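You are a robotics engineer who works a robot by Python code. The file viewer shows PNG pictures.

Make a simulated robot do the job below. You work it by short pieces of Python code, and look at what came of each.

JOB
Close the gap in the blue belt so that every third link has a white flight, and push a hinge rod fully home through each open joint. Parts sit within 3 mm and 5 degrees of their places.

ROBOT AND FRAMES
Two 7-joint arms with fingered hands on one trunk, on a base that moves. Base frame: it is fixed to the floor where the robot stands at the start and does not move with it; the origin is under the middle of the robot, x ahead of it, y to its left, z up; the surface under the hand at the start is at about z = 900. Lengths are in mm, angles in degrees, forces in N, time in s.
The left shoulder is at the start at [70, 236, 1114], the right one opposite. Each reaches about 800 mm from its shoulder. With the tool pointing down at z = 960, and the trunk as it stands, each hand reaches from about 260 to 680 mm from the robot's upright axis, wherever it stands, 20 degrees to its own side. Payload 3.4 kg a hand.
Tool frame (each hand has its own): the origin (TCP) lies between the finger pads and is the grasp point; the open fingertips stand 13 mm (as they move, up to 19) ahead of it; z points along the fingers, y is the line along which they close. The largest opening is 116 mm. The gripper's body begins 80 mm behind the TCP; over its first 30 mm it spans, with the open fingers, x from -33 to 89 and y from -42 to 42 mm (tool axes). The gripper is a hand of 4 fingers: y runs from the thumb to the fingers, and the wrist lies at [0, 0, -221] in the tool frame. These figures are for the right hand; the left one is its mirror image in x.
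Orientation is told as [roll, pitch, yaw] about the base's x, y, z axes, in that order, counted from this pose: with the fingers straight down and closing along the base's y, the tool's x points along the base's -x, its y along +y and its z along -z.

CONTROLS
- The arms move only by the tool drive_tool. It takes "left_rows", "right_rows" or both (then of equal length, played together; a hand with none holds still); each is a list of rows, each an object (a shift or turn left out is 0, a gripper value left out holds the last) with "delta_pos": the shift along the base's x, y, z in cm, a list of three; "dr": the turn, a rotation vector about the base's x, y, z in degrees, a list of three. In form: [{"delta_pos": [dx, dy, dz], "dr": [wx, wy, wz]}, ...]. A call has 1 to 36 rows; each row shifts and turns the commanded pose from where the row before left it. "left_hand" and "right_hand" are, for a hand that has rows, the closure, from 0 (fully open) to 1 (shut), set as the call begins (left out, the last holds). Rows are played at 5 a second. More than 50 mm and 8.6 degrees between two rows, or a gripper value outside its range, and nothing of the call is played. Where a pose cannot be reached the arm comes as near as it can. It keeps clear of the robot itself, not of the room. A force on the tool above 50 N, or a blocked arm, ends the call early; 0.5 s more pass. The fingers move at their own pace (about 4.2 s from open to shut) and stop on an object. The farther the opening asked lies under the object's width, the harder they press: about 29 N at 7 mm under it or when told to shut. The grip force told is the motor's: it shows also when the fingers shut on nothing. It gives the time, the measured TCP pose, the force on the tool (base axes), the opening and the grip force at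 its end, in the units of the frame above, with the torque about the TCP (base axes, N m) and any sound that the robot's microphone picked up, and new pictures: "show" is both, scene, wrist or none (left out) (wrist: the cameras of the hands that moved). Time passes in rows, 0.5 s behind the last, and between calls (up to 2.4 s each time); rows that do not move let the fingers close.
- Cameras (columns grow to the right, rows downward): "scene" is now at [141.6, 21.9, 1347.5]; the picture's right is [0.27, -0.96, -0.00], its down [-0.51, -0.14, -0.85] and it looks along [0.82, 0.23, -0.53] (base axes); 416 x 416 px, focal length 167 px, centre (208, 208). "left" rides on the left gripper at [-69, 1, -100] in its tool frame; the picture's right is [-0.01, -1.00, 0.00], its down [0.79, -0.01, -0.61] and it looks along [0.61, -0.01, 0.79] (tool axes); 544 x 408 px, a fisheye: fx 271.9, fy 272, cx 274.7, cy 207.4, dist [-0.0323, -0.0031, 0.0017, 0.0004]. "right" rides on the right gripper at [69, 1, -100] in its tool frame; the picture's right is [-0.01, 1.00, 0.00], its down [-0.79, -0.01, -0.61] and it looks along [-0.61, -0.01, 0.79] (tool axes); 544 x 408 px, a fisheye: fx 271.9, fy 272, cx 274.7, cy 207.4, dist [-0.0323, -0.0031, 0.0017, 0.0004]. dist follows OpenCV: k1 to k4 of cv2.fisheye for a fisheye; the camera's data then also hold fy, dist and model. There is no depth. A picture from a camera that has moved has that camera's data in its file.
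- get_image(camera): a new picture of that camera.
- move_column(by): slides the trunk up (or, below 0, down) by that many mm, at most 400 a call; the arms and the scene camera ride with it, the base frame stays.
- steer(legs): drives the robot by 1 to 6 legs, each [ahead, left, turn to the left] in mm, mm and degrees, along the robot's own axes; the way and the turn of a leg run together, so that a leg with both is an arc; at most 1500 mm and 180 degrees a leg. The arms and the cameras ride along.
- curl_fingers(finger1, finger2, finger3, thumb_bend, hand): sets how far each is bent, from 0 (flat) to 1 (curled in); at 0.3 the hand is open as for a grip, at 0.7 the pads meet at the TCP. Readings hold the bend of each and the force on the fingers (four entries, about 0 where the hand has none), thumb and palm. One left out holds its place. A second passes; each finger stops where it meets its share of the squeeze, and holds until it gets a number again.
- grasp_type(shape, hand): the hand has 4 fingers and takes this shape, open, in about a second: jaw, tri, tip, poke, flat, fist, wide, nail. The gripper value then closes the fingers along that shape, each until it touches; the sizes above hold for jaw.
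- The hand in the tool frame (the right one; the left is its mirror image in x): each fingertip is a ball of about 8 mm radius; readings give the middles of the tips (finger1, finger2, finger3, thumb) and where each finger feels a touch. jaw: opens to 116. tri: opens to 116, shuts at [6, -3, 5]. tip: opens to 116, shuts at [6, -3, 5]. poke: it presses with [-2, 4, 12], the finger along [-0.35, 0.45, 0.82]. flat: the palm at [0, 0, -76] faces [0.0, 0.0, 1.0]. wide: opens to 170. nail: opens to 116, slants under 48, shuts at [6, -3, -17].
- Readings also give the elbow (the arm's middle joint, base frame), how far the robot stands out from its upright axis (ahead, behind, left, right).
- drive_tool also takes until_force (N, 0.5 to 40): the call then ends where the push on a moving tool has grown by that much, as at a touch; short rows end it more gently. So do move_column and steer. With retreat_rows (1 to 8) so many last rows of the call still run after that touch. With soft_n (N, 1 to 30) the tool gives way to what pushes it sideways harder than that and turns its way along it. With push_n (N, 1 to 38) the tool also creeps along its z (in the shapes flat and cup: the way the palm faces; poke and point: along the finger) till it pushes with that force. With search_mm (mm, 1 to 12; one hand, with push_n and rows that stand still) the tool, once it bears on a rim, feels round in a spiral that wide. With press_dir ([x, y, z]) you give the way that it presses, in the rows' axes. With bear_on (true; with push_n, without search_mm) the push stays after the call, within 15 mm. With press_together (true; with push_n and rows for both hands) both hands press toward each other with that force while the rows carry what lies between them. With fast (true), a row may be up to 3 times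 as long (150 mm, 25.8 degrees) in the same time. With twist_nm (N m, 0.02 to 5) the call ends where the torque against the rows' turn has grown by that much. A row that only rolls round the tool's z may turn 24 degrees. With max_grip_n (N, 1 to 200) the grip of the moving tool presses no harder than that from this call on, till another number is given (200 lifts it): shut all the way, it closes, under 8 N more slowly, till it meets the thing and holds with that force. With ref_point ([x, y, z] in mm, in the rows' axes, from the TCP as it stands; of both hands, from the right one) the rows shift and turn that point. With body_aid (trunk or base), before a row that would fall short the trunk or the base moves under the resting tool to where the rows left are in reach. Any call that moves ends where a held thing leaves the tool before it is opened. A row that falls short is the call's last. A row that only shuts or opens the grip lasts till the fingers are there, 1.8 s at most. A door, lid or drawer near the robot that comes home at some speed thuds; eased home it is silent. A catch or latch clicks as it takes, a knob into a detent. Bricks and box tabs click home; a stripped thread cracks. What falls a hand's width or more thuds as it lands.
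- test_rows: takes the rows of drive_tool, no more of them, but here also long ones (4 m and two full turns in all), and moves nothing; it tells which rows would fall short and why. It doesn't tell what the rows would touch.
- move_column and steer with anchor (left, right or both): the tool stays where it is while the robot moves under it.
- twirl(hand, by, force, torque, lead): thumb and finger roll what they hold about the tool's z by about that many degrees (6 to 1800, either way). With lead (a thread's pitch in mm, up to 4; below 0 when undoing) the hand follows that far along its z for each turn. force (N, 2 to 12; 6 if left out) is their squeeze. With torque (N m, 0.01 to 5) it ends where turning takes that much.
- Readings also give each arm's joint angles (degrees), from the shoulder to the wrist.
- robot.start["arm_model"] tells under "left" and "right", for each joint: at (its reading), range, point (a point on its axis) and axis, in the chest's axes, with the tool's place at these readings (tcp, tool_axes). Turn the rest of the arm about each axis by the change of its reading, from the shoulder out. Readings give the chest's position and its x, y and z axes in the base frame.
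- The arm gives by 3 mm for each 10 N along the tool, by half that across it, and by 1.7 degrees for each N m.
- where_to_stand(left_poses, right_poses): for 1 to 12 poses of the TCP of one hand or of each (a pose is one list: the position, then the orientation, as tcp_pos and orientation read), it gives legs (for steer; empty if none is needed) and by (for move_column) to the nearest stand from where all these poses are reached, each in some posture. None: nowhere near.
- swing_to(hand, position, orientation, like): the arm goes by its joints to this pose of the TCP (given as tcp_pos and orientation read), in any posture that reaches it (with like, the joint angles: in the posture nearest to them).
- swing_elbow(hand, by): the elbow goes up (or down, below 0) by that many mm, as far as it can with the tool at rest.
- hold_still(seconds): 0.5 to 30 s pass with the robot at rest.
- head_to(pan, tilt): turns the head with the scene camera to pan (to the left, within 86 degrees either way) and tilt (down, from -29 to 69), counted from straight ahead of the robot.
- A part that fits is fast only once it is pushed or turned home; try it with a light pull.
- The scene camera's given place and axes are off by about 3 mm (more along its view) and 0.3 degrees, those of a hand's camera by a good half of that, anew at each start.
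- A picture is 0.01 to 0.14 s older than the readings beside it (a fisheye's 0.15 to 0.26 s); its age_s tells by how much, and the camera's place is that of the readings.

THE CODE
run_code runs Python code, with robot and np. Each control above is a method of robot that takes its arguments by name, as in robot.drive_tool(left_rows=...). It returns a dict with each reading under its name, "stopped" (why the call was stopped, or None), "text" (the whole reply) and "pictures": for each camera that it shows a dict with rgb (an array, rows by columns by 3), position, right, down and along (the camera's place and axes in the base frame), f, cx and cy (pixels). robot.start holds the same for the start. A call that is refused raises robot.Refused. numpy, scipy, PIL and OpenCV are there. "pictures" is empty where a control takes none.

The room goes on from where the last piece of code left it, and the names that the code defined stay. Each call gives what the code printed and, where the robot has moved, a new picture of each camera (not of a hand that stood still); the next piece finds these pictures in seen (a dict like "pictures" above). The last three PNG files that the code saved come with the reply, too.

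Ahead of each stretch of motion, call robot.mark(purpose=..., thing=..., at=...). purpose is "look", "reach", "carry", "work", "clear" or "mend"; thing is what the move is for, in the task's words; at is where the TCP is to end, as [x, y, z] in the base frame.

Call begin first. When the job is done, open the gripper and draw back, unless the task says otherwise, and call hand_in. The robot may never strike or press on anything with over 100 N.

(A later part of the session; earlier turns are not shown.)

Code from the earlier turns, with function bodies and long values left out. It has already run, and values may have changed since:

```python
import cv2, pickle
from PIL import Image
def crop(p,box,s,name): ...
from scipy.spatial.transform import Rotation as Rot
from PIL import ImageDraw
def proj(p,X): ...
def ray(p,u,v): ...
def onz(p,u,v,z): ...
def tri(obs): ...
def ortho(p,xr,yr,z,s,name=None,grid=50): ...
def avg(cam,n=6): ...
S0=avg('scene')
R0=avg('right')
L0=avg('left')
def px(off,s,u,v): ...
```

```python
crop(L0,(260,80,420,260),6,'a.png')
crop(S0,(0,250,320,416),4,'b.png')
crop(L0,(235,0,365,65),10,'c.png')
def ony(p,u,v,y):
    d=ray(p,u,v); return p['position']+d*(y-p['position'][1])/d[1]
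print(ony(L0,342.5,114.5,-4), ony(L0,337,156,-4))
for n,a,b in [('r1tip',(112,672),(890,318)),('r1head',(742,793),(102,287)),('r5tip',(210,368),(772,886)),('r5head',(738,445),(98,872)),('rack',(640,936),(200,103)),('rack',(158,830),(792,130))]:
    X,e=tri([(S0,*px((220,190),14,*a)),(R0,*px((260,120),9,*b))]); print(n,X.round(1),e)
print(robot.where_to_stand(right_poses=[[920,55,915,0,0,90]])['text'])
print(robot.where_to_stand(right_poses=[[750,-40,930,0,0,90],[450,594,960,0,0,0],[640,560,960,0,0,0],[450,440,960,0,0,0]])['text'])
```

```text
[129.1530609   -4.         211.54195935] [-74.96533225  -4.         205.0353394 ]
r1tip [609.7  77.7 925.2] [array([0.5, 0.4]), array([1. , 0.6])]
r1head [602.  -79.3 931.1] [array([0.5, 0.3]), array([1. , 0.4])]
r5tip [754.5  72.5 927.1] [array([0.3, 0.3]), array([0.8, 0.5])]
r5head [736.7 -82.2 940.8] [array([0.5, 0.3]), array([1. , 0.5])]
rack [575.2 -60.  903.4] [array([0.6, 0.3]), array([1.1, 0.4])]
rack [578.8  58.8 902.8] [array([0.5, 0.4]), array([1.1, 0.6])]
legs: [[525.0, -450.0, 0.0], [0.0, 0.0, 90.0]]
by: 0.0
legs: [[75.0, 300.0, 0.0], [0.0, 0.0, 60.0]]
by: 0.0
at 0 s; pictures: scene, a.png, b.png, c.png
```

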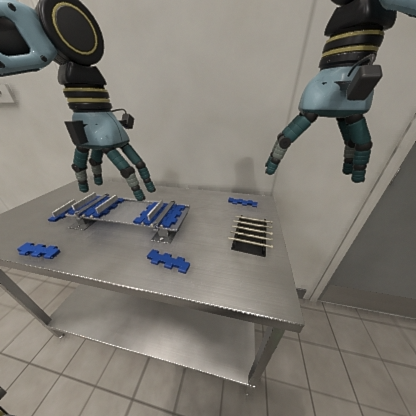

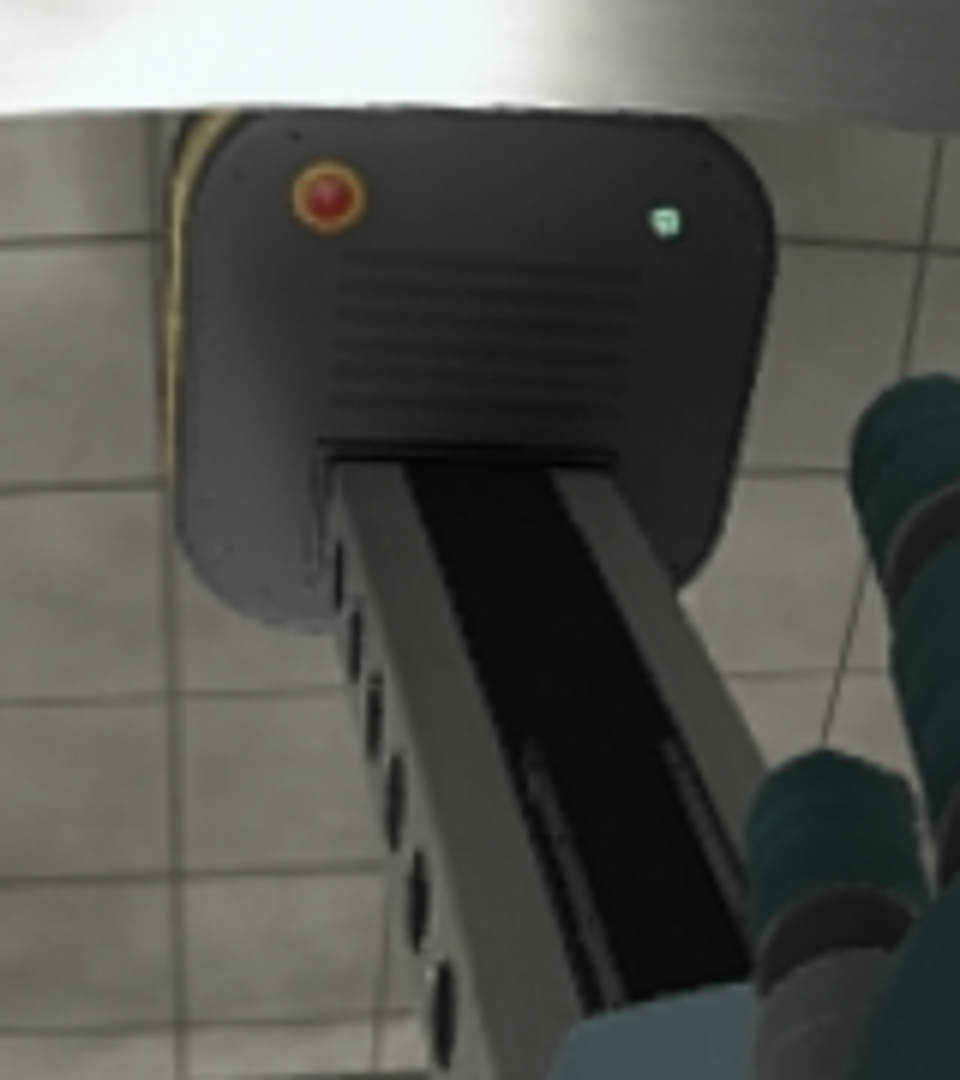

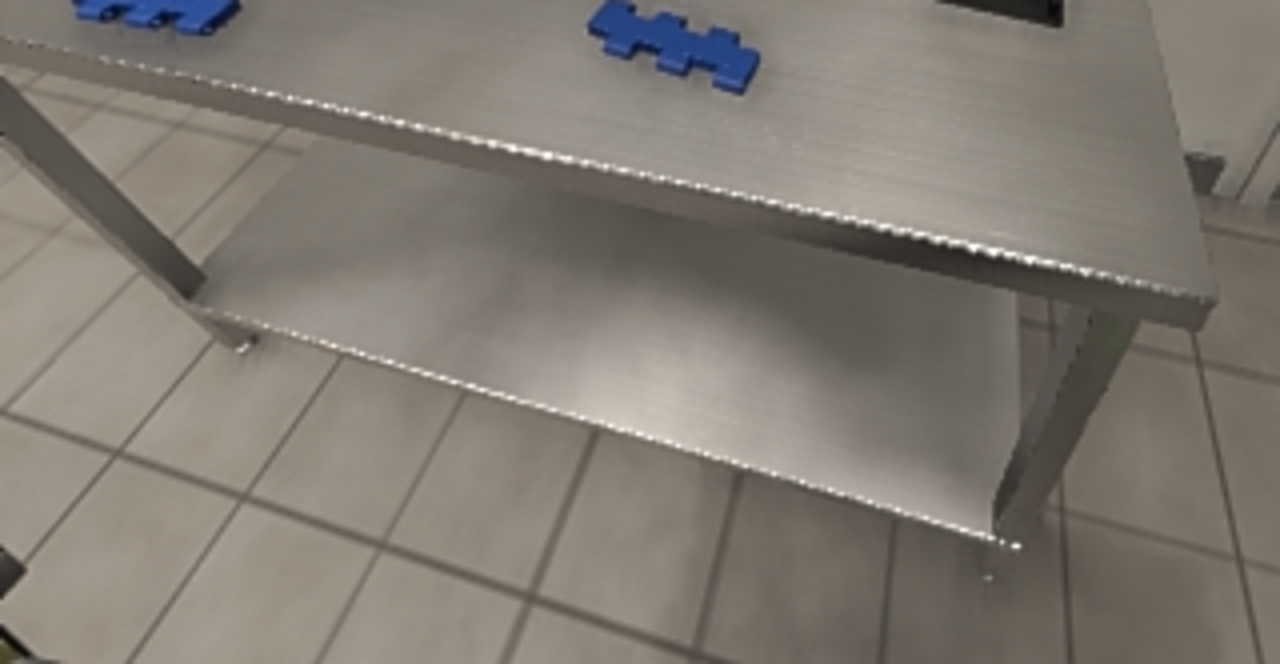

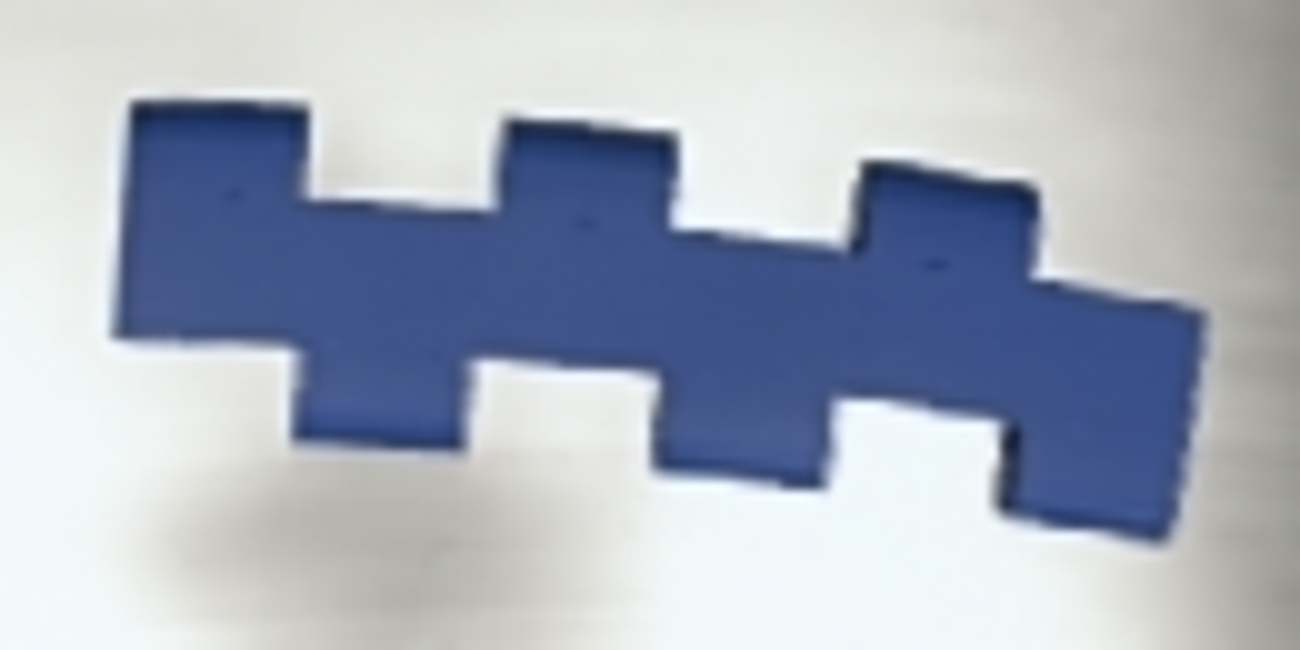

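```python
for a in [(990,578),(243,346)]:
    print('foot',onz(S0,*px((0,250),4,*a),0).round())
for z in (150,200,250):
    print(z,[onz(S0,*px((0,250),4,*a),z).round() for a in [(1020,546),(590,421),(185,302)]])
print('base',[onz(L0,*px((260,80),6,*a),205).round() for a in [(195,250),(775,250),(185,530),(728,540),(330,630),(700,122),(330,455),(615,460)]])
from scipy.optimize import least_squares
AM=robot.start['arm_model']
R0T=np.array([[-1,0,0],[0,1,0],[0,0,-1.]])
def o2R(o): return Rot.from_euler('xyz',o,degrees=True).as_matrix()@R0T
def R2o(R): return Rot.from_matrix(R@R0T.T).as_euler('xyz',degrees=True)
def fk(h,q):
    m=AM[h]; R=np.eye(3); t=np.zeros(3); pts=[]
    for i in range(7):
        a=np.array(m['axis'][i]); a/=np.linalg.norm(a); p=np.array(m['point'][i])
        pts.append(R@p+t)
        Ri=Rot.from_rotvec(a*np.radians(q[i]-m['at'][i])).as_matrix()
        t=R@(p-Ri@p)+t; R=R@Ri
    return R@np.array(m['tcp'])+t, R@np.array(m['tool_axes']).T, np.array(pts)
def ik(h,pos,R,st,q0,w=0.02):
    # st=(x,y,heading,chest z)
    C=Rot.from_euler('z',st[2],degrees=True).as_matrix(); c=np.array([st[0],st[1],st[3]])+C@[4.5,2,0]
    pl=C.T@(np.array(pos)-c); Rl=C.T@R; rg=np.array(AM[h]['range']); q0=np.clip(q0,rg[:,0]+.1,rg[:,1]-.1)
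    def f(q):
        p,Rr,_=fk(h,q); return np.r_[p-pl,Rot.from_matrix(Rr@Rl.T).as_rotvec()*300,w*(q-q0)]
    s=least_squares(f,q0,bounds=(rg[:,0],rg[:,1]),max_nfev=60)
    return s.x,np.linalg.norm(s.fun[:6]),C@fk(h,s.x)[2][3]+c
pts=np.array(AM['right']['point']); print(np.linalg.norm(pts[3]-pts[1]),np.linalg.norm(pts[5]-pts[3]))
for e in (2,15,30,45):
    q=np.array(AM['right']['at']); q[3]=e; P_=fk('right',q)[2]; print(e,np.linalg.norm(P_[5]-P_[1]))
for t in (25,30,35):
    print(t,robot.where_to_stand(right_poses=[[915,42,926,0,-t,0]])['text'])
print(o2R([0,-25,0]).round(2))
```

```text
foot [ 425. -116.    0.]
foot [ 354. 1136.    0.]
150 [array([ 431., -135.,  150.]), array([394., 452., 150.]), array([ 351., 1160.,  150.])]
200 [array([ 419., -128.,  200.]), array([384., 434., 200.]), array([ 342., 1113.,  200.])]
250 [array([ 407., -122.,  250.]), array([373., 416., 250.]), array([ 334., 1065.,  250.])]
base [array([ 86., 210., 205.]), array([ 116., -227.,  205.]), array([-143.,  208.,  205.]), array([-136., -238.,  205.]), array([-233.,   87.,  205.]), array([ 209., -150.,  205.]), array([-76., 101., 205.]), array([ -70., -126.,  205.])]
275.0386336498929 304.8691850613964
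2 577.9705671985984
15 579.6195067546505
30 572.2906638421712
45 555.1972171619034
25 legs: [[75.0, 75.0, 0.0], [0.0, 0.0, 60.0]]
by: 0.0
30 legs: [[75.0, 75.0, 0.0], [0.0, 0.0, 60.0]]
by: 0.0
35 legs: [[75.0, 75.0, 0.0], [0.0, 0.0, 60.0]]
by: 0.0
[[-0.91  0.    0.42]
 [ 0.    1.    0.  ]
 [-0.42  0.   -0.91]]
at 0 s; pictures: scene
```

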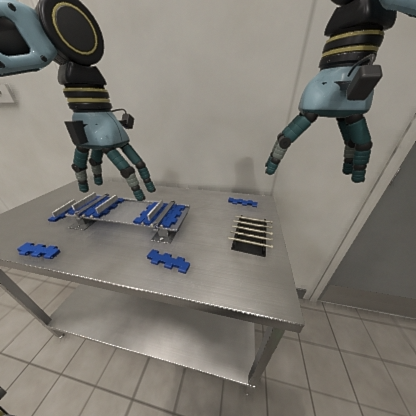

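```python
qR=np.array(robot.start['right_joint angles']); qL=np.array(robot.start['left_joint angles'])
def chk(h,poses,st,q):
    for n,p,o in poses:
        q,e,el=ik(h,p,o2R(o),st,q); print('  ',h,n,'err %.1f'%e,q.round(),'elbow',el.round())
    return q
for st in [(85,80,40,1114),(85,150,50,1114),(80,250,60,1114)]:
    print(st); q1=chk('right',[('Cup',(900,42,1000),(0,-25,0)),('C',(915,42,926),(0,-25,0))],st,qR)
RP=[('s4',(648,565,977),(0,-25,93)),('A',(465,238,926),(0,-25,-4)),('s3',(650,527,977),(0,-25,93)),('r1',(605,-50,935),(0,0,88)),('r5',(745,-50,935),(0,0,88)),('i5a',(430,586,962),(0,0,3)),('i5b',(535,594,962),(0,0,3)),('i1a',(438,435,962),(0,0,3))]
LP=[('B',(385,705,926),(0,25,184)),('s1',(630,480,977),(0,25,93)),('F',(600,860,940),(0,0,183)),('s2',(640,503,990),(0,0,183))]
for st in [(100,420,3,1114),(90,400,15,1114),(85,400,25,1114),(85,350,40,1114)]:
    print(st); chk('right',RP,st,q1); chk('left',LP,st,np.r_[qL[:6],-60])
```

```text
(85, 80, 40, 1114)
   right Cup err 0.0 [ 128.   52. -142.   57.  105.  -65.  -52.] elbow [ 541. -107. 1209.]
   right C err 0.0 [ 116.   51. -142.   53.  107.  -57.  -53.] elbow [ 553.  -92. 1178.]
(85, 150, 50, 1114)
   right Cup err 0.0 [ 139.   87. -126.   70.   75.  -82.  -58.] elbow [ 541.  -91. 1133.]
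   right C err 0.0 [ 130.   85. -132.   67.   80.  -68.  -57.] elbow [ 544.  -85. 1128.]
(80, 250, 60, 1114)
   right Cup err 0.0 [122. 108. -87.  64.  61. -90. -81.] elbow [ 525.   18. 1086.]
   right C err 0.0 [ 123.  109. -102.   60.   67.  -77.  -80.] elbow [ 522.   17. 1075.]
(100, 420, 3, 1114)
   right s4 err 0.0 [  93.   -3.  -81.   48.  103.  -79. -130.] elbow [ 451.  248. 1135.]
   right A err 30.6 [ 77.  65. -73. 144.  70. -96.  -7.] elbow [ 332.  -38. 1093.]
   right s3 err 0.0 [  84.    3.  -65.   57.   87.  -87. -128.] elbow [ 456.  217. 1099.]
   right r1 err 0.0 [  79.   72.  -68.   77.   84. -100. -172.] elbow [ 305.  -54. 1104.]
   right r5 err 58.6 [  97.   49.  -96.   47.   90.  -88. -172.] elbow [ 391.   14. 1136.]
   right i5a err 0.0 [ 116.  -11. -100.   83.  118.  -79.   -1.] elbow [ 415.  285. 1227.]
   right i5b err 0.0 [ 110.  -18. -104.   54.  117.  -86.  -21.] elbow [ 416.  314. 1193.]
   right i1a err 0.0 [ 120.   20. -103.  115.  115.  -77.   -2.] elbow [ 420.  136. 1242.]
   left B err 77.4 [ 51.  91. -43. 144.  85. -83. -36.] elbow [ 167.  938. 1121.]
   left s1 err 0.0 [  76.   23.  -58.   80.   87.  -93. -127.] elbow [ 411.  760. 1067.]
   left F err 0.0 [  74.   58.  -57.   77.   77. -106.  -75.] elbow [ 307.  892. 1083.]
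   left s2 err 0.0 [  86.   10.  -64.   65.   75. -111.  -39.] elbow [ 430.  698. 1107.]
(90, 400, 15, 1114)
   right s4 err 0.0 [  94.   16.  -85.   64.  103.  -76. -121.] elbow [ 491.  217. 1137.]
   right A err 58.7 [ 92.  75. -86. 144.  76. -95.  -3.] elbow [ 378.  -30. 1121.]
   right s3 err 0.0 [  87.   23.  -73.   71.   94.  -82. -120.] elbow [ 493.  185. 1108.]
   right r1 err 0.0 [  83.   93.  -76.   87.   90.  -97. -169.] elbow [ 303.  -68. 1120.]
   right r5 err 41.0 [ 100.   66.  -99.   54.   90.  -90. -172.] elbow [ 410.   -2. 1135.]
   right i5a err 0.0 [ 117.   -0. -103.   89.  118.  -78.    5.] elbow [ 449.  286. 1232.]
   right i5b err 0.0 [ 111.   -3. -106.   66.  116.  -84.  -13.] elbow [ 455.  301. 1204.]
   right i1a err 0.0 [ 122.   31. -107.  121.  114.  -77.    5.] elbow [ 456.  136. 1239.]
   left B err 26.4 [-32. 111.  35. 144.  82. -64. -31.] elbow [ 106.  912. 1196.]
   left s1 err 104.2 [ -66.  147.   70.   96.  127.  -55. -139.] elbow [ 282.  831. 1204.]
   left F err 13.1 [-66. 147.  51.  58. 121. -79. -87.] elbow [ 282.  835. 1196.]
   left s2 err 146.0 [-66. 147.  76.  98. 108. -71. -39.] elbow [ 281.  830. 1208.]
(85, 400, 25, 1114)
   right s4 err 0.0 [  96.   35.  -88.   79.  104.  -73. -115.] elbow [ 520.  200. 1142.]
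   right A err 86.3 [ 112.   92. -103.  144.   81.  -96.  -10.] elbow [ 380.  -21. 1116.]
   right s3 err 0.0 [  94.   42.  -84.   85.  103.  -76. -116.] elbow [ 516.  166. 1133.]
   right r1 err 1.8 [  90.  109.  -83.   90.   90.  -97. -172.] elbow [ 302.  -50. 1119.]
   right r5 err 41.1 [ 121.   82. -120.   60.   90.  -91. -172.] elbow [ 414.    2. 1135.]
   right i5a err 0.0 [ 135.    6. -122.  100.  135.  -64.    2.] elbow [ 433.  304. 1298.]
   right i5b err 0.0 [ 126.    7. -127.   80.  133.  -71.  -14.] elbow [ 460.  310. 1263.]
   right i1a err 0.0 [ 149.   33. -133.  130.  128.  -62.    0.] elbow [ 430.  158. 1310.]
   left B err 0.0 [-35. 132.  38. 141.  83. -48. -25.] elbow [  84.  877. 1260.]
   left s1 err 174.4 [ -66.  147.   72.  103.  127.  -49. -142.] elbow [ 199.  857. 1205.]
   left F err 79.3 [-66. 147.  59.  70. 114. -73. -82.] elbow [ 199.  860. 1199.]
   left s2 err 211.9 [-66. 147.  78. 105. 108. -64. -43.] elbow [ 198.  856. 1208.]
(85, 350, 40, 1114)
   right s4 err 0.0 [ 100.   53.  -93.   90.  104.  -71. -107.] elbow [ 559.  183. 1148.]
   right A err 117.6 [ 131.  101. -118.  144.   83. -108.   -3.] elbow [ 454.   -0. 1085.]
   right s3 err 0.0 [ 106.   60. -100.   96.  107.  -70. -109.] elbow [ 551.  148. 1156.]
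   right r1 err 0.0 [  90.  133.  -83.  100.   91.  -97. -171.] elbow [ 303.  -57. 1117.]
   right r5 err 24.3 [  78.  106.  -75.   69.   90.  -93. -172.] elbow [ 428.  -19. 1132.]
   right i5a err 0.0 [ 95.  27. -83. 104.  97. -97.  25.] elbow [ 546.  307. 1141.]
   right i5b err 0.0 [ 95.  30. -85.  88.  94. -98.   6.] elbow [ 551.  293. 1139.]
   right i1a err 0.0 [ 96.  58. -81. 135. 103. -98.  25.] elbow [ 555.  158. 1137.]
   left B err 0.0 [-45. 147.  45. 122.  96. -40. -45.] elbow [  41.  799. 1268.]
   left s1 err 249.9 [ -66.  147.   74.  108.  128.  -45. -150.] elbow [  77.  821. 1206.]
   left F err 180.8 [-66. 147.  63.  80. 110. -62. -85.] elbow [  76.  823. 1201.]
   left s2 err 279.8 [-66. 147.  79. 110. 107. -57. -52.] elbow [  76.  820. 1209.]
at 0 s; pictures: none, as the robot has not moved
```

```python
ST=dict(robot.start)
def upd(r,show=None):
    global ST
    ST.update({k:v for k,v in r.items() if k!='pictures'})
    if r.get('stopped'): print('STOPPED:',r['stopped'])
    for h in (show or []):
        print(h,'t',r.get('time_s'),'pos',r[h+'_tcp_pos'],'ori',r[h+'_orientation'],'F',r[h+'_force'],'M',r[h+'_moment'],'w',r[h+'_gripper_width'],'g',r[h+'_grip_force'])
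    for k in r:
        if k not in robot.start and k!='pictures': print('  ',k,':',r[k])
    return r
def leg_to(x,y,hd):
    x0,y0,h0=ST['robot x, y, heading']; th=np.radians(hd-h0)
    d=Rot.from_euler('z',-h0,degrees=True).apply([x-x0,y-y0,0])[:2]
    M=np.eye(2) if abs(th)<1e-4 else np.array([[np.sin(th),-(1-np.cos(th))],[1-np.cos(th),np.sin(th)]])/th
    a=np.linalg.solve(M,d); return [float(a[0]),float(a[1]),float(hd-h0)]
robot.mark(purpose='reach',thing='far plain blue link',at=[915,42,926])
r=upd(robot.steer(legs=[leg_to(78,200,36)]),['right'])
print(r['text'])
r=upd(robot.grasp_type(shape='tip',hand='right'),['right'])
print(r['right_fingertips'],r['right_bend'])
```

```text
right t 2.9 pos [509.7, 414.3, 1250.9] ori [-0.1, 0.0, 35.4] F [0.3, 0.0, 0.2] M [-0.03, 0.01, -0.02] w 115.8 g 0.0
time_s: 2.9
left_tcp_pos: [242.1, 667.0, 1201.9]
left_orientation: [0.1, 0.1, 35.3]
left_force: [0.3, -0.1, -0.3]
left_moment: [-0.01, 0.02, 0.01]
left_gripper_width: 115.8
left_grip_force: 0.1
left_shape: jaw
left_bend: [0.3, 0.3, 0.3, 0.3]
left_finger forces: [0.0, 0.0, 0.0, 0.0, 0.1, 0.1]
left_fingertips: [[-19.1, 66.0, 4.3], [19.0, 65.6, 5.5], [18.7, -66.1, 5.4], [-18.6, -66.4, 4.5]]
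left_joint angles: [-9.1, 141.1, 34.5, 88.8, 141.7, -103.8, 116.1]
left_elbow: [-38.9, 594.6, 1331.6]
right_tcp_pos: [509.7, 414.3, 1250.9]
right_orientation: [-0.1, 0.0, 35.4]
right_force: [0.3, 0.0, 0.2]
right_moment: [-0.03, 0.01, -0.02]
right_gripper_width: 115.8
right_grip_force: 0.0
right_shape: jaw
right_bend: [0.3, 0.3, 0.3, 0.3]
right_finger forces: [0.0, 0.1, 0.0, 0.0, 0.0, 0.0]
right_fingertips: [[19.4, 66.7, 4.8], [-18.2, 65.9, 5.6], [-19.1, -65.6, 5.3], [19.5, -66.0, 5.6]]
right_joint angles: [142.0, 3.5, -115.9, 42.6, 140.7, -115.1, -51.5]
right_elbow: [421.8, 161.7, 1326.0]
trunk travel left (down, up): [-620.0, 320.0]
robot x, y, heading: [80.5, 200.4, 35.2]
stands out: [518.0, 263.0, 476.0, 300.0]
chest position: [83.9, 205.0, 1114.4]
chest axes: [[0.816, 0.5781, 0.0001], [-0.5781, 0.8159, -0.0032], [-0.0019, 0.0025, 1.0]]
head pan, tilt: [15.7, 31.9]
right t 3.8 pos [509.8, 414.6, 1250.8] ori [-0.1, 0.0, 35.4] F [-0.2, 0.1, 0.8] M [0.04, 0.03, 0.03] w 115.8 g 0.0
[[19.4, 66.7, 4.8], [-18.2, 65.9, 5.6], [-19.1, -65.6, 5.3], [19.5, -66.0, 5.6]] [0.3, 0.3, 0.3, 0.3]
at 4 s; pictures: scene, right, left
```

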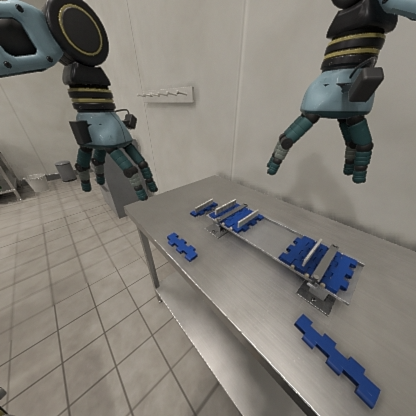

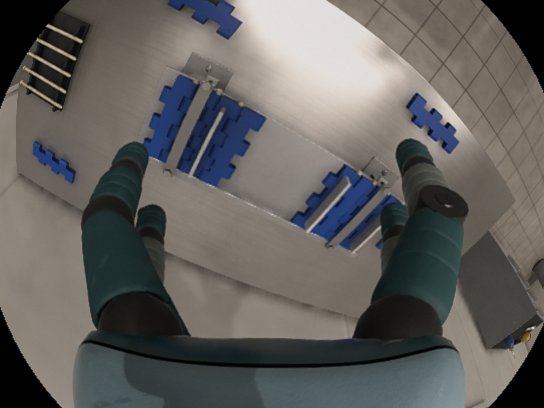

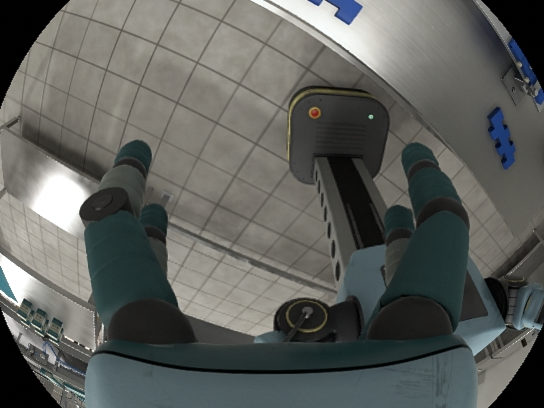

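```python
S1=avg('scene');R1=avg('right');L1=avg('left')
ortho(R1,(520,770),(240,800),961,2.7,'a.png')
crop(R1,(140,40,410,260),5,'b.png')
ortho(L0,(430,520),(160,340),914,8,'c.png',grid=10)
print([onz(L1,*a,205).round() for a in [(340,97),(340,90),(390,130),(288,130)]])
```

```text
[array([243., 333., 205.]), array([267., 353., 205.]), array([283.,  50., 205.]), array([-10., 414., 205.])]
at 4 s; pictures: a.png, b.png, c.png
```

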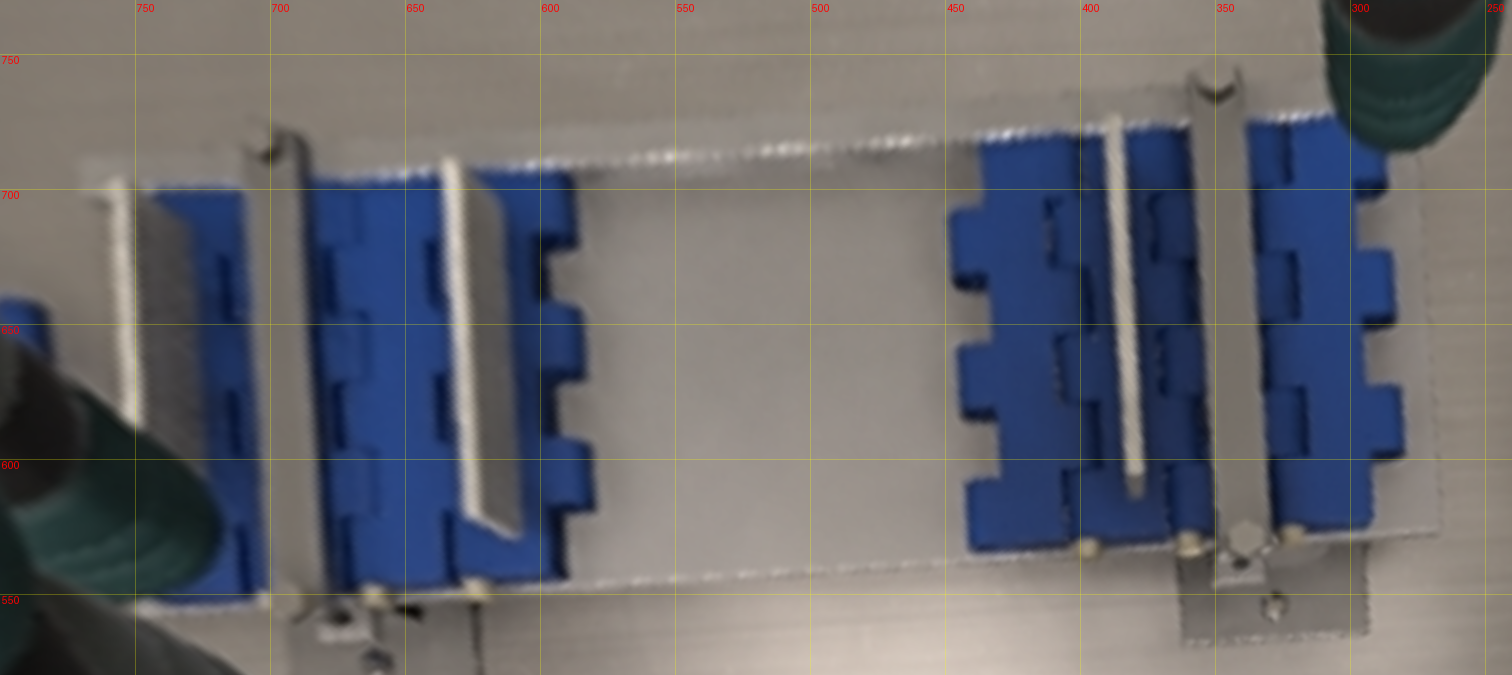

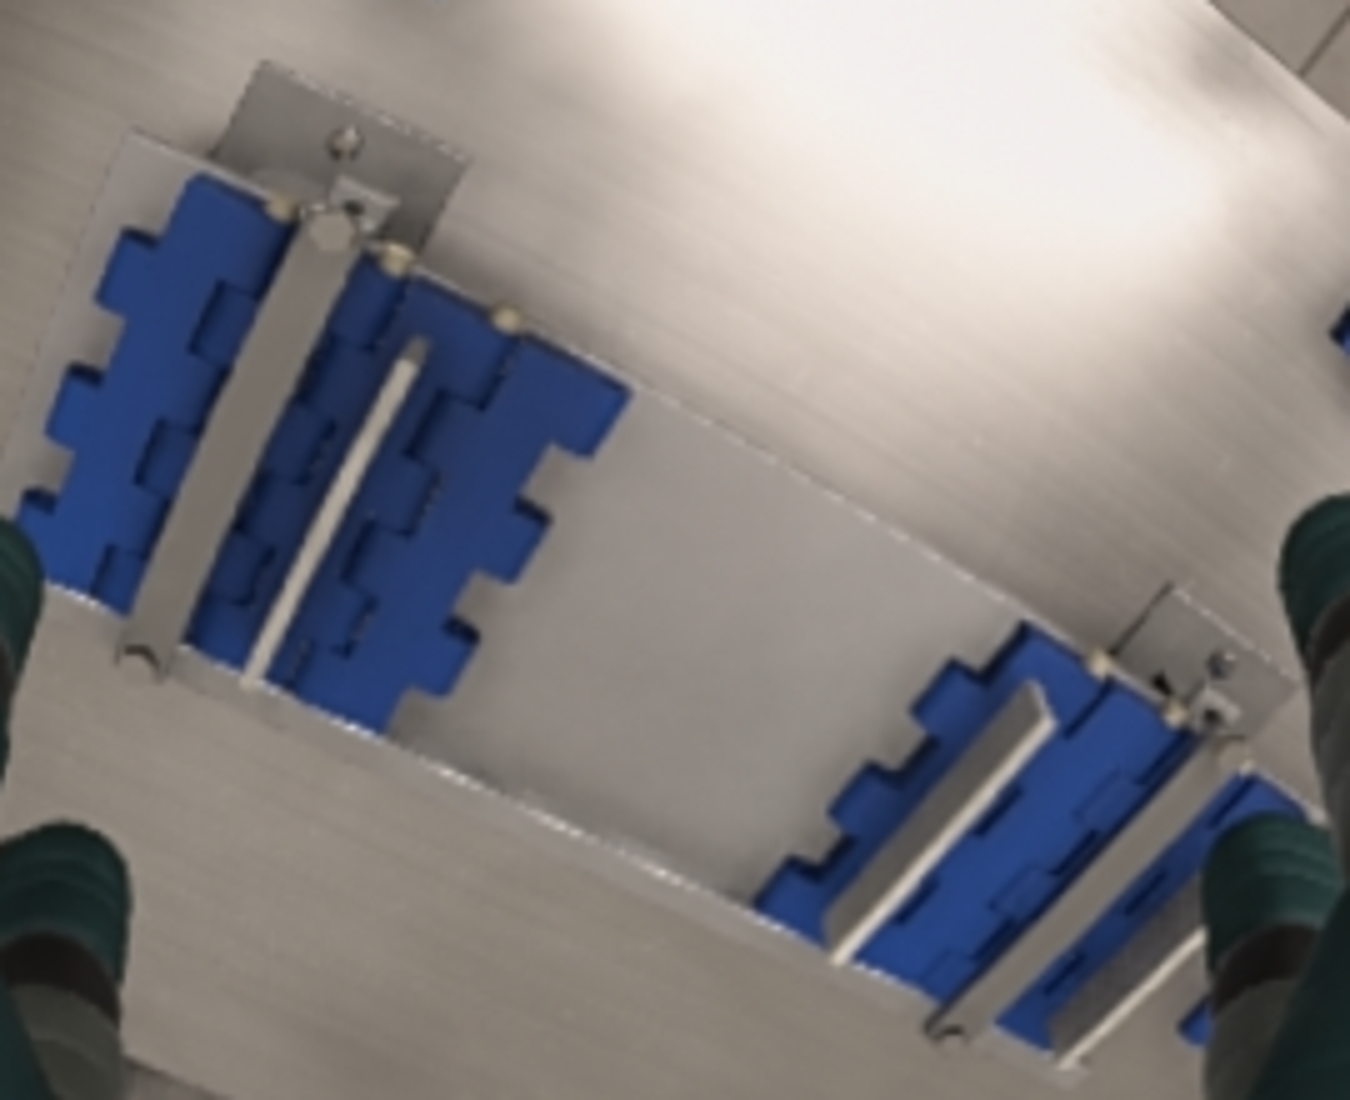

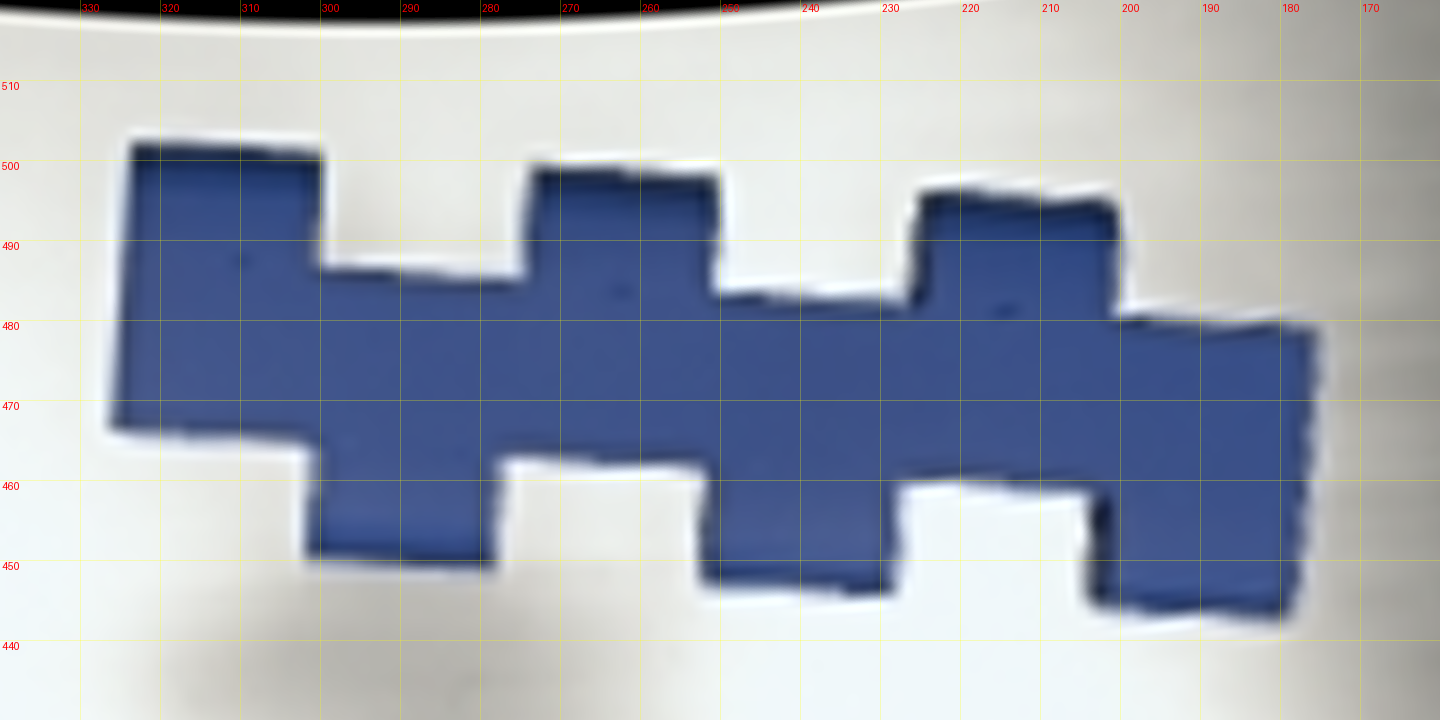

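```python
from scipy.spatial import ConvexHull
from scipy import ndimage as ndi
DIM=dict(L=150.,kw=23.6,p=38.,r=6.5,sp=11.)
def link_parts(D=None):
    D=D or DIM; L,kw,p,r,sp=[D[k] for k in ('L','kw','p','r','sp')]; s=(L-kw)/5
    parts=[np.array([[u,v,w] for u in(-L/2,L/2) for v in(-sp,sp) for w in(-r,r)])]
    a=np.radians(np.arange(-90,91,22.5))
    for i in range(6):
        uc=(i-2.5)*s; sg=1 if i%2==0 else -1
        pr=[(sg*(p/2+r*np.cos(t)),r*np.sin(t)) for t in a]+[(0,r),(0,-r)]
        parts.append(np.array([[u,v,w] for u in(uc-kw/2,uc+kw/2) for v,w in pr]))
    return parts   # u along the link (belt: away from robot), v to the left, origin mid-height
def blue(p):
    f=p['rgb'].astype(float); return (f[...,2]-f[...,0])/(f[...,2]+f[...,0]+12)
def edge_pts(p,seed,thr=0.15):
    b=blue(p); m=ndi.binary_closing(b>thr,iterations=1); lab,n=ndi.label(m)
    ids={lab[int(round(v)),int(round(u))] for u,v in np.atleast_2d(seed) if 0<=v<m.shape[0]-1 and 0<=u<m.shape[1]-1}-{0}
    m=ndi.binary_fill_holes(np.isin(lab,list(ids)))
    cs,_=cv2.findContours(m.astype(np.uint8),cv2.RETR_EXTERNAL,cv2.CHAIN_APPROX_NONE); c=np.vstack([k[:,0] for k in cs]).astype(float)
    g=ndi.gaussian_filter(m.astype(float),1.0); gy,gx=np.gradient(g)
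    nn=-np.stack([ndi.map_coordinates(gx,c.T[::-1],order=1),ndi.map_coordinates(gy,c.T[::-1],order=1)],1); nn/=np.linalg.norm(nn,axis=1,keepdims=True)+1e-9
    red=p['rgb'].astype(float)@[0.6,0.4,0]; t=np.arange(-2,3.01,0.1); out=[]
    for q,d in zip(c,nn):
        if q[0]<3 or q[1]<3 or q[0]>m.shape[1]-4 or q[1]>m.shape[0]-4: continue
        pr=ndi.map_coordinates(red,(q[None]+t[:,None]*d).T[::-1],order=1)
        lo=pr[:28].min(); hi=pr[-10:].mean()
        o=p['rgb'][int(round(q[1]+3*d[1])),int(round(q[0]+3*d[0]))].astype(float)
        if hi-lo<20 or o[1]>o[0]+6: continue
        h=(lo+hi)/2; i0=pr[:28].argmin(); i=i0+np.argmax(pr[i0:]>h)
        out.append(q+d*(t[i-1]+0.1*(h-pr[i-1])/(pr[i]-pr[i-1]+1e-9)))
    return np.array(out)
def sdist(p,parts,pts):
    best=np.full(len(pts),1e9)
    for P_ in parts:
        E=ConvexHull(proj(p,P_)).equations
        best=np.minimum(best,(pts@E[:,:2].T+E[:,2]).max(1))
    return best
def lparts(c,R,D=None):
    P_=link_parts(D); s=P_[0]; L=s[:,0].max(); out=[]
    for k in range(6):
        t=s.copy(); t[:,0]=np.where(s[:,0]<0,max(-L,-L+k*L/3-4),min(L,-L+(k+1)*L/3+4)); out.append(t)
    return [q@R.T+c for q in out+P_[1:]]
Rz=lambda a: Rot.from_euler('z',a,degrees=True).as_matrix()
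def fit_link(ps,x0,z=906.5,free_z=False):
    E=[edge_pts(p,proj(p,np.array([x0[0],x0[1],z])+np.outer([-50,0,50],Rz(x0[2])[:,0]))) for p in ps]
    def f(x): return np.concatenate([sdist(p,lparts(np.array([x[0],x[1],x[3] if free_z else z]),Rz(x[2])),e) for p,e in zip(ps,E)])
    s=least_squares(f,list(x0)+([z] if free_z else []),loss='soft_l1',f_scale=0.5,diff_step=None)
    s=least_squares(f,s.x,loss='cauchy',f_scale=0.5)
    return s.x.round(2),round(float(np.median(abs(s.fun))),2)
print('A',[fit_link([p],(472,250,86)) for p in (L0,R0,S0,S1,L1)],fit_link([L0,R0,S0,S1,L1],(472,250,86),free_z=True))
print('B',[fit_link([p],(392,715,94)) for p in (L0,R1,S0,S1)],fit_link([L0,R1,S0,S1],(392,715,94),free_z=True))
print('C',[fit_link([p],(922,52,90)) for p in (R0,R1,S0)],fit_link([R0,R1,S0],(922,52,90),free_z=True))
```

```text
A [(array([472.74, 250.66,  86.42]), 0.19), (array([468.91, 248.47,  86.5 ]), 0.19), (array([468.99, 254.11,  86.19]), 0.11), (array([467.41, 249.37,  86.25]), 0.14), (array([471.61, 250.59,  86.27]), 0.23)] (array([471.22, 250.23,  85.27, 903.43]), 0.61)
B [(array([391.02, 714.95,  96.67]), 0.26), (array([388.89, 710.4 ,  96.63]), 0.16), (array([387.26, 718.42,  96.32]), 0.12), (array([386.12, 714.81,  96.41]), 0.1)] (array([388.8 , 712.13,  96.6 , 905.27]), 0.58)
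C [(array([918.98,  50.68,  88.77]), 0.16), (array([921.58,  52.8 ,  88.76]), 0.17), (array([926.33,  56.8 ,  88.57]), 0.13)] (array([922.47,  51.43,  88.65, 904.48]), 0.28)
at 4 s; pictures: none, as the robot has not moved
```

```python
from scipy.spatial.transform import Slerp
from scipy.interpolate import PchipInterpolator
def pose(h): return np.array(ST[h+'_tcp_pos'],float),o2R(ST[h+'_orientation'])
def path(h,wps,step=40,ang=7.5,n=None,start=None):
    p0,Rr0=start or pose(h); Ps=[p0]+[np.array(w[0],float) for w in wps]; Rs=Rot.from_matrix([Rr0]+[w[1] for w in wps])
    d=[max(np.linalg.norm(Ps[i+1]-Ps[i])/step,np.degrees((Rs[i+1]*Rs[i].inv()).magnitude())/ang,1e-3) for i in range(len(wps))]
    T=np.r_[0,np.cumsum(d)]; fp=PchipInterpolator(T,np.array(Ps)); fr=Slerp(T,Rs)
    m=n or max(1,int(np.ceil(T[-1])))
    while True:
        s=np.linspace(0,1,m+1); s=s-0.25*np.sin(2*np.pi*s)/(2*np.pi)*(m>3); t=np.clip(s*T[-1],0,T[-1]); pp=fp(t); rr=fr(t)
        dp=np.diff(pp,axis=0); dr=np.degrees((rr[1:]*rr[:-1].inv()).as_rotvec())
        if n or (np.linalg.norm(dp,axis=1).max()<49.5 and np.linalg.norm(dr,axis=1).max()<8.5): break
        m+=1
    return [dict(delta_pos=(a/10).tolist(),dr=b.tolist()) for a,b in zip(dp,dr)]
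def go(h,wps,step=40,ang=7.5,grip=None,test=False,tail=0,**kw):
    rows=path(h,wps,step,ang)+[{}]*tail
    if test: return print(len(rows),robot.test_rows(**{h+'_rows':rows})['text'])
    if grip is not None: kw[h+'_hand']=grip
    return upd(robot.drive_tool(**{h+'_rows':rows},**kw),[h])
def rel(h,d,n=1,dr=(0,0,0),grip=None,tail=0,**kw):
    if grip is not None: kw[h+'_hand']=grip
    rows=[dict(delta_pos=(np.array(d,float)/10/n).tolist(),dr=(np.array(dr,float)/n).tolist())]*n+[{}]*tail
    return upd(robot.drive_tool(**{h+'_rows':rows},**kw),[h])
Rc=o2R([0,-25,-1.3]); pin=np.array([19,0,9.])
tgt=np.array([900,39.3,950])-Rc@pin
go('right',[(tgt,Rc)],test=True)
```

```text
16 every row is in reach
right fingertips at the last pose, as now bent (base frame): [[899.0, 105.0, 953.0], [934.0, 104.0, 969.0], [930.0, -28.0, 969.0], [896.0, -27.0, 953.0]]
at 4 s; pictures: scene
```

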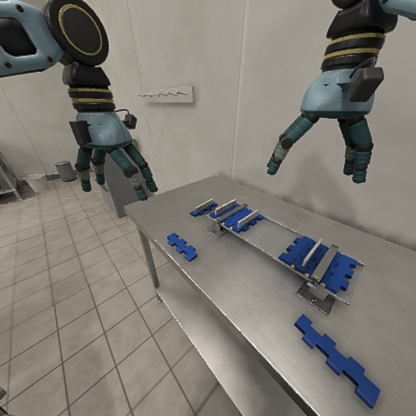

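```python
robot.mark(purpose='reach',thing='far plain blue link',at=[914,39,925])
r=go('right',[(tgt,Rc)],grip=0.68)
print(r['right_fingertips'],r['right_bend'],r['right_joint angles'],r['right_elbow'],r['chest position'])
```

```text
right t 7.5 pos [910.8, 39.3, 968.0] ori [0.2, -24.9, -1.5] F [-0.2, 0.4, -0.4] M [-0.01, 0.03, -0.01] w 37.4 g 0.1
   right joints allow a turn about the tool's z of : [230.0, -110.0]
[[19.3, 25.5, 4.4], [-18.5, 26.6, 2.8], [-19.3, -26.0, 3.8], [19.8, -26.4, 3.6]] [0.58, 0.58, 0.58, 0.57] [114.2, 61.7, -121.1, 52.2, 94.3, -66.9, -63.7] [526.2, -52.2, 1162.8] [83.7, 203.6, 1113.3]
at 7 s; pictures: scene, right
```

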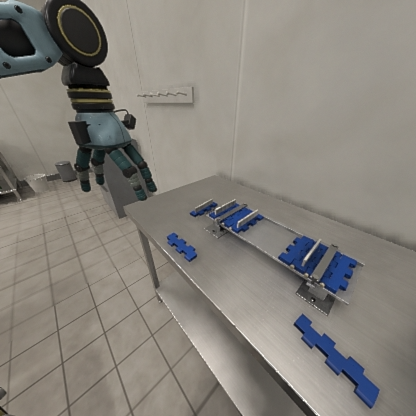

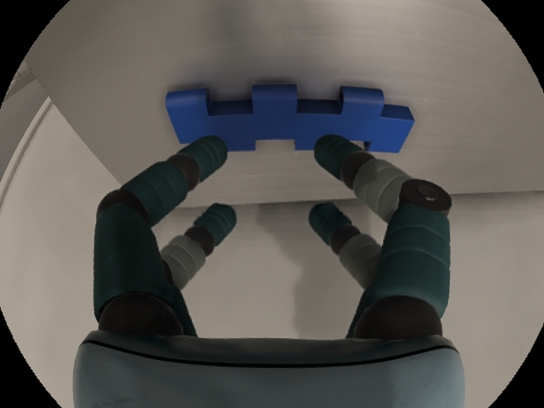

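```python
R2=avg('right')
def tool_ortho(p,h,xp,name,s=6,yr=(-90,90),zr=(-100,25)):
    pos,R=pose(h); ys=np.arange(*yr,1/s); zs=np.arange(*zr,1/s); Y,Z=np.meshgrid(ys,zs)
    uv=proj(p,np.stack([np.full_like(Y,xp),Y,Z],-1)@R.T+pos).astype(np.float32)
    I=Image.fromarray(cv2.remap(p['rgb'],uv[...,0],uv[...,1],cv2.INTER_CUBIC)); D=ImageDraw.Draw(I,'RGBA')
    for y in range(yr[0],yr[1],10): D.line([((y-yr[0])*s,0),((y-yr[0])*s,I.height)],fill=(255,255,0,60)); D.text(((y-yr[0])*s,0),str(y),fill='red')
    for z in range(zr[0],zr[1],10): D.line([(0,(z-zr[0])*s),(I.width,(z-zr[0])*s)],fill=(255,255,0,60)); D.text((0,(z-zr[0])*s),str(z),fill='red')
    I.save(name)
tool_ortho(R2,'right',19,'a.png')
crop(R2,(150,60,430,200),5,'b.png')
e2=edge_pts(R2,[(270,120)]); e2=e2[~((e2[:,1]>132)&(((e2[:,0]>183)&(e2[:,0]<230))|((e2[:,0]>312)&(e2[:,0]<368))))]
eA=edge_pts(L0,[(300,30)]); eC=edge_pts(R0,[(325,263)])
def f(x):
    D=dict(L=x[4],kw=x[5],p=x[6],r=x[7],sp=x[8])
    return sdist(R2,lparts(np.array([x[0],x[1],x[3]]),Rz(x[2]),D),e2)
s=least_squares(lambda x:np.r_[f(x),(x[4]-150)*50],[921,51,88.7,906.5,150,23.6,38,6.5,11],loss='soft_l1',f_scale=0.3)
print(s.x.round(2),np.median(abs(s.fun)))
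print(fit_link([R2],(921,51,88.7)),fit_link([R2],(921,51,88.7),free_z=True))
```

```text
[922.95  50.68  88.78 905.77 150.    23.65  38.32   6.86  11.19] 0.12566252138628897
(array([922.05,  50.67,  88.72]), 0.43) (array([922.2 ,  50.67,  88.71, 906.29]), 0.42)
at 7 s; pictures: a.png, b.png
```

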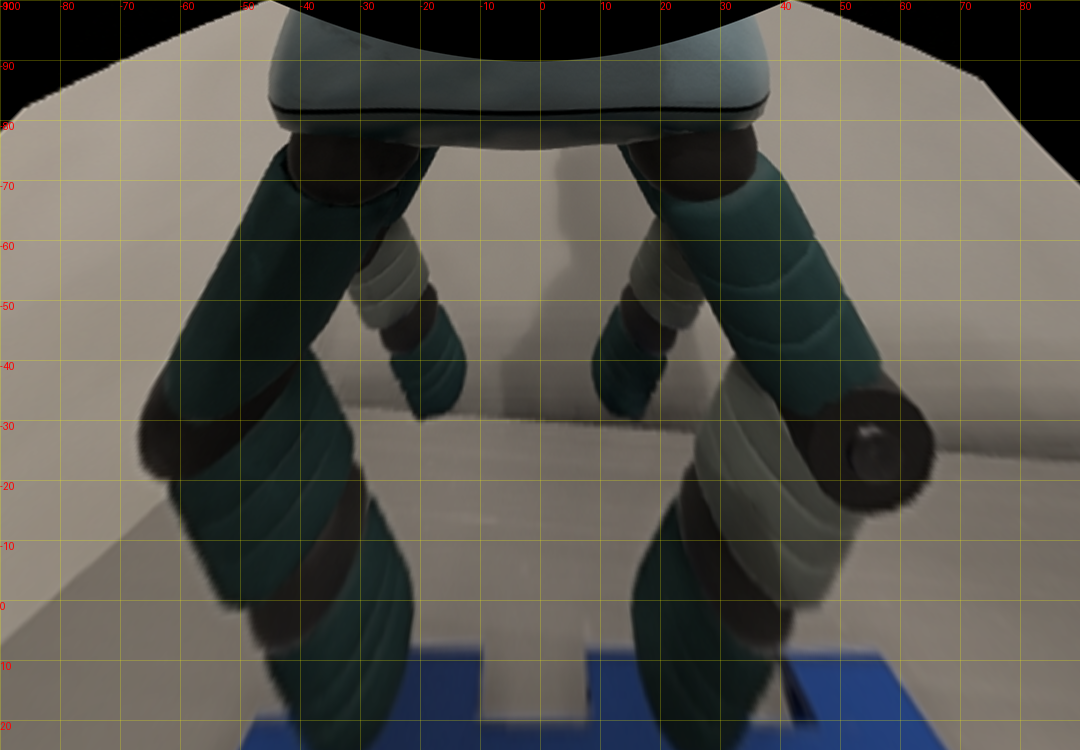

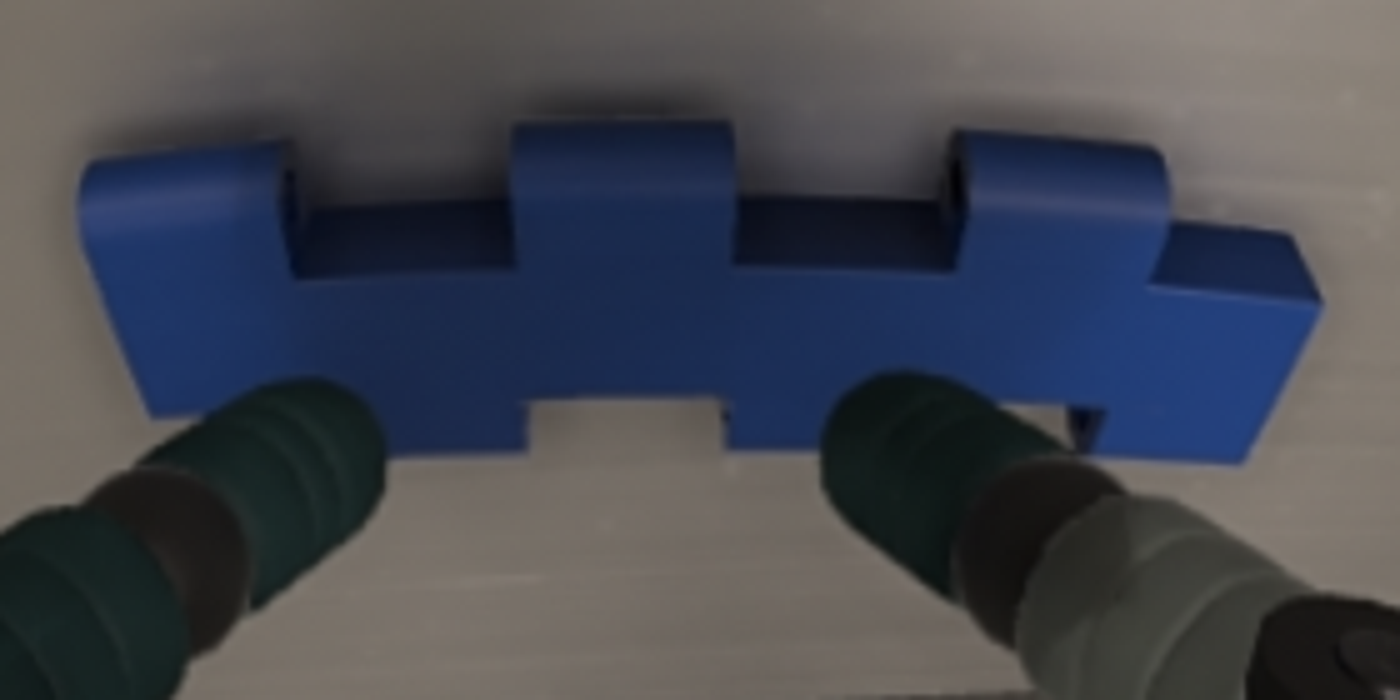

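```python
def tag(p,h,st=None):
    st=st or ST; p['h']=h
    if h!='scene': p['tp']=np.array(st[h+'_tcp_pos']); p['tR']=o2R(st[h+'_orientation']); p['tips']=np.array(st[h+'_fingertips'])
    return p
tag(R0,'right',robot.start);tag(L0,'left',robot.start);tag(R2,'right');tag(S0,'scene');tag(S1,'scene')
tag(R1,'right',dict(robot.start,right_tcp_pos=[509.8,414.6,1250.8],right_orientation=[-0.1,0,35.4]))
tag(L1,'left',dict(robot.start,left_tcp_pos=[242.1,667,1201.9],left_orientation=[0.1,0.1,35.3]))
for p in (R0,R1,R2,L0,L1):
    print((p['tR'].T@(p['position']-p['tp'])).round(2),(p['tR'].T@p['right']).round(4),(p['tR'].T@p['along']).round(4))
def overlay(p,box,s,name,pts=(),hulls=(),circ=()):
    I=Image.fromarray(p['rgb']).crop(box); I=I.resize((int(I.width*s),int(I.height*s)),Image.BICUBIC); D=ImageDraw.Draw(I,'RGBA')
    T=lambda uv:(np.asarray(uv)-box[:2]+0.5)*s
    for q in pts: u,v=T(q); D.ellipse([u-1.5,v-1.5,u+1.5,v+1.5],fill='red')
    for H in hulls:
        uv=proj(p,H); uv=T(uv[ConvexHull(uv).vertices]); D.line([tuple(a) for a in np.r_[uv,uv[:1]]],fill=(255,255,0,170))
    I.save(name)
sph=np.random.RandomState(0).randn(1500,3); sph/=np.linalg.norm(sph,axis=1,keepdims=True)
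for p,n in ((R0,'a.png'),(R2,'b.png'),(L0,'c.png')):
    overlay(p,(90,110,460,260),4,n,hulls=[(t+8*sph)@p['tR'].T+p['tp'] for t in p['tips']])
```

```text
[  68.2     0.56 -100.3 ] [-7.3e-03  1.0e+00  1.0e-04] [-0.6069 -0.0045  0.7948]
[  69.26    2.67 -100.1 ] [-0.0098  1.     -0.0028] [-0.6077 -0.0037  0.7942]
[ 68.95  -0.88 -98.49] [-0.0078  0.9999 -0.0018] [-0.605  -0.0032  0.7963]
[ -69.9     1.58 -101.4 ] [-0.0097 -1.     -0.0025] [ 0.6079 -0.0079  0.794 ]
[ -69.44    0.38 -101.12] [-0.009  -1.     -0.0021] [ 0.606  -0.0072  0.7953]
at 7 s; pictures: a.png, b.png, c.png
```

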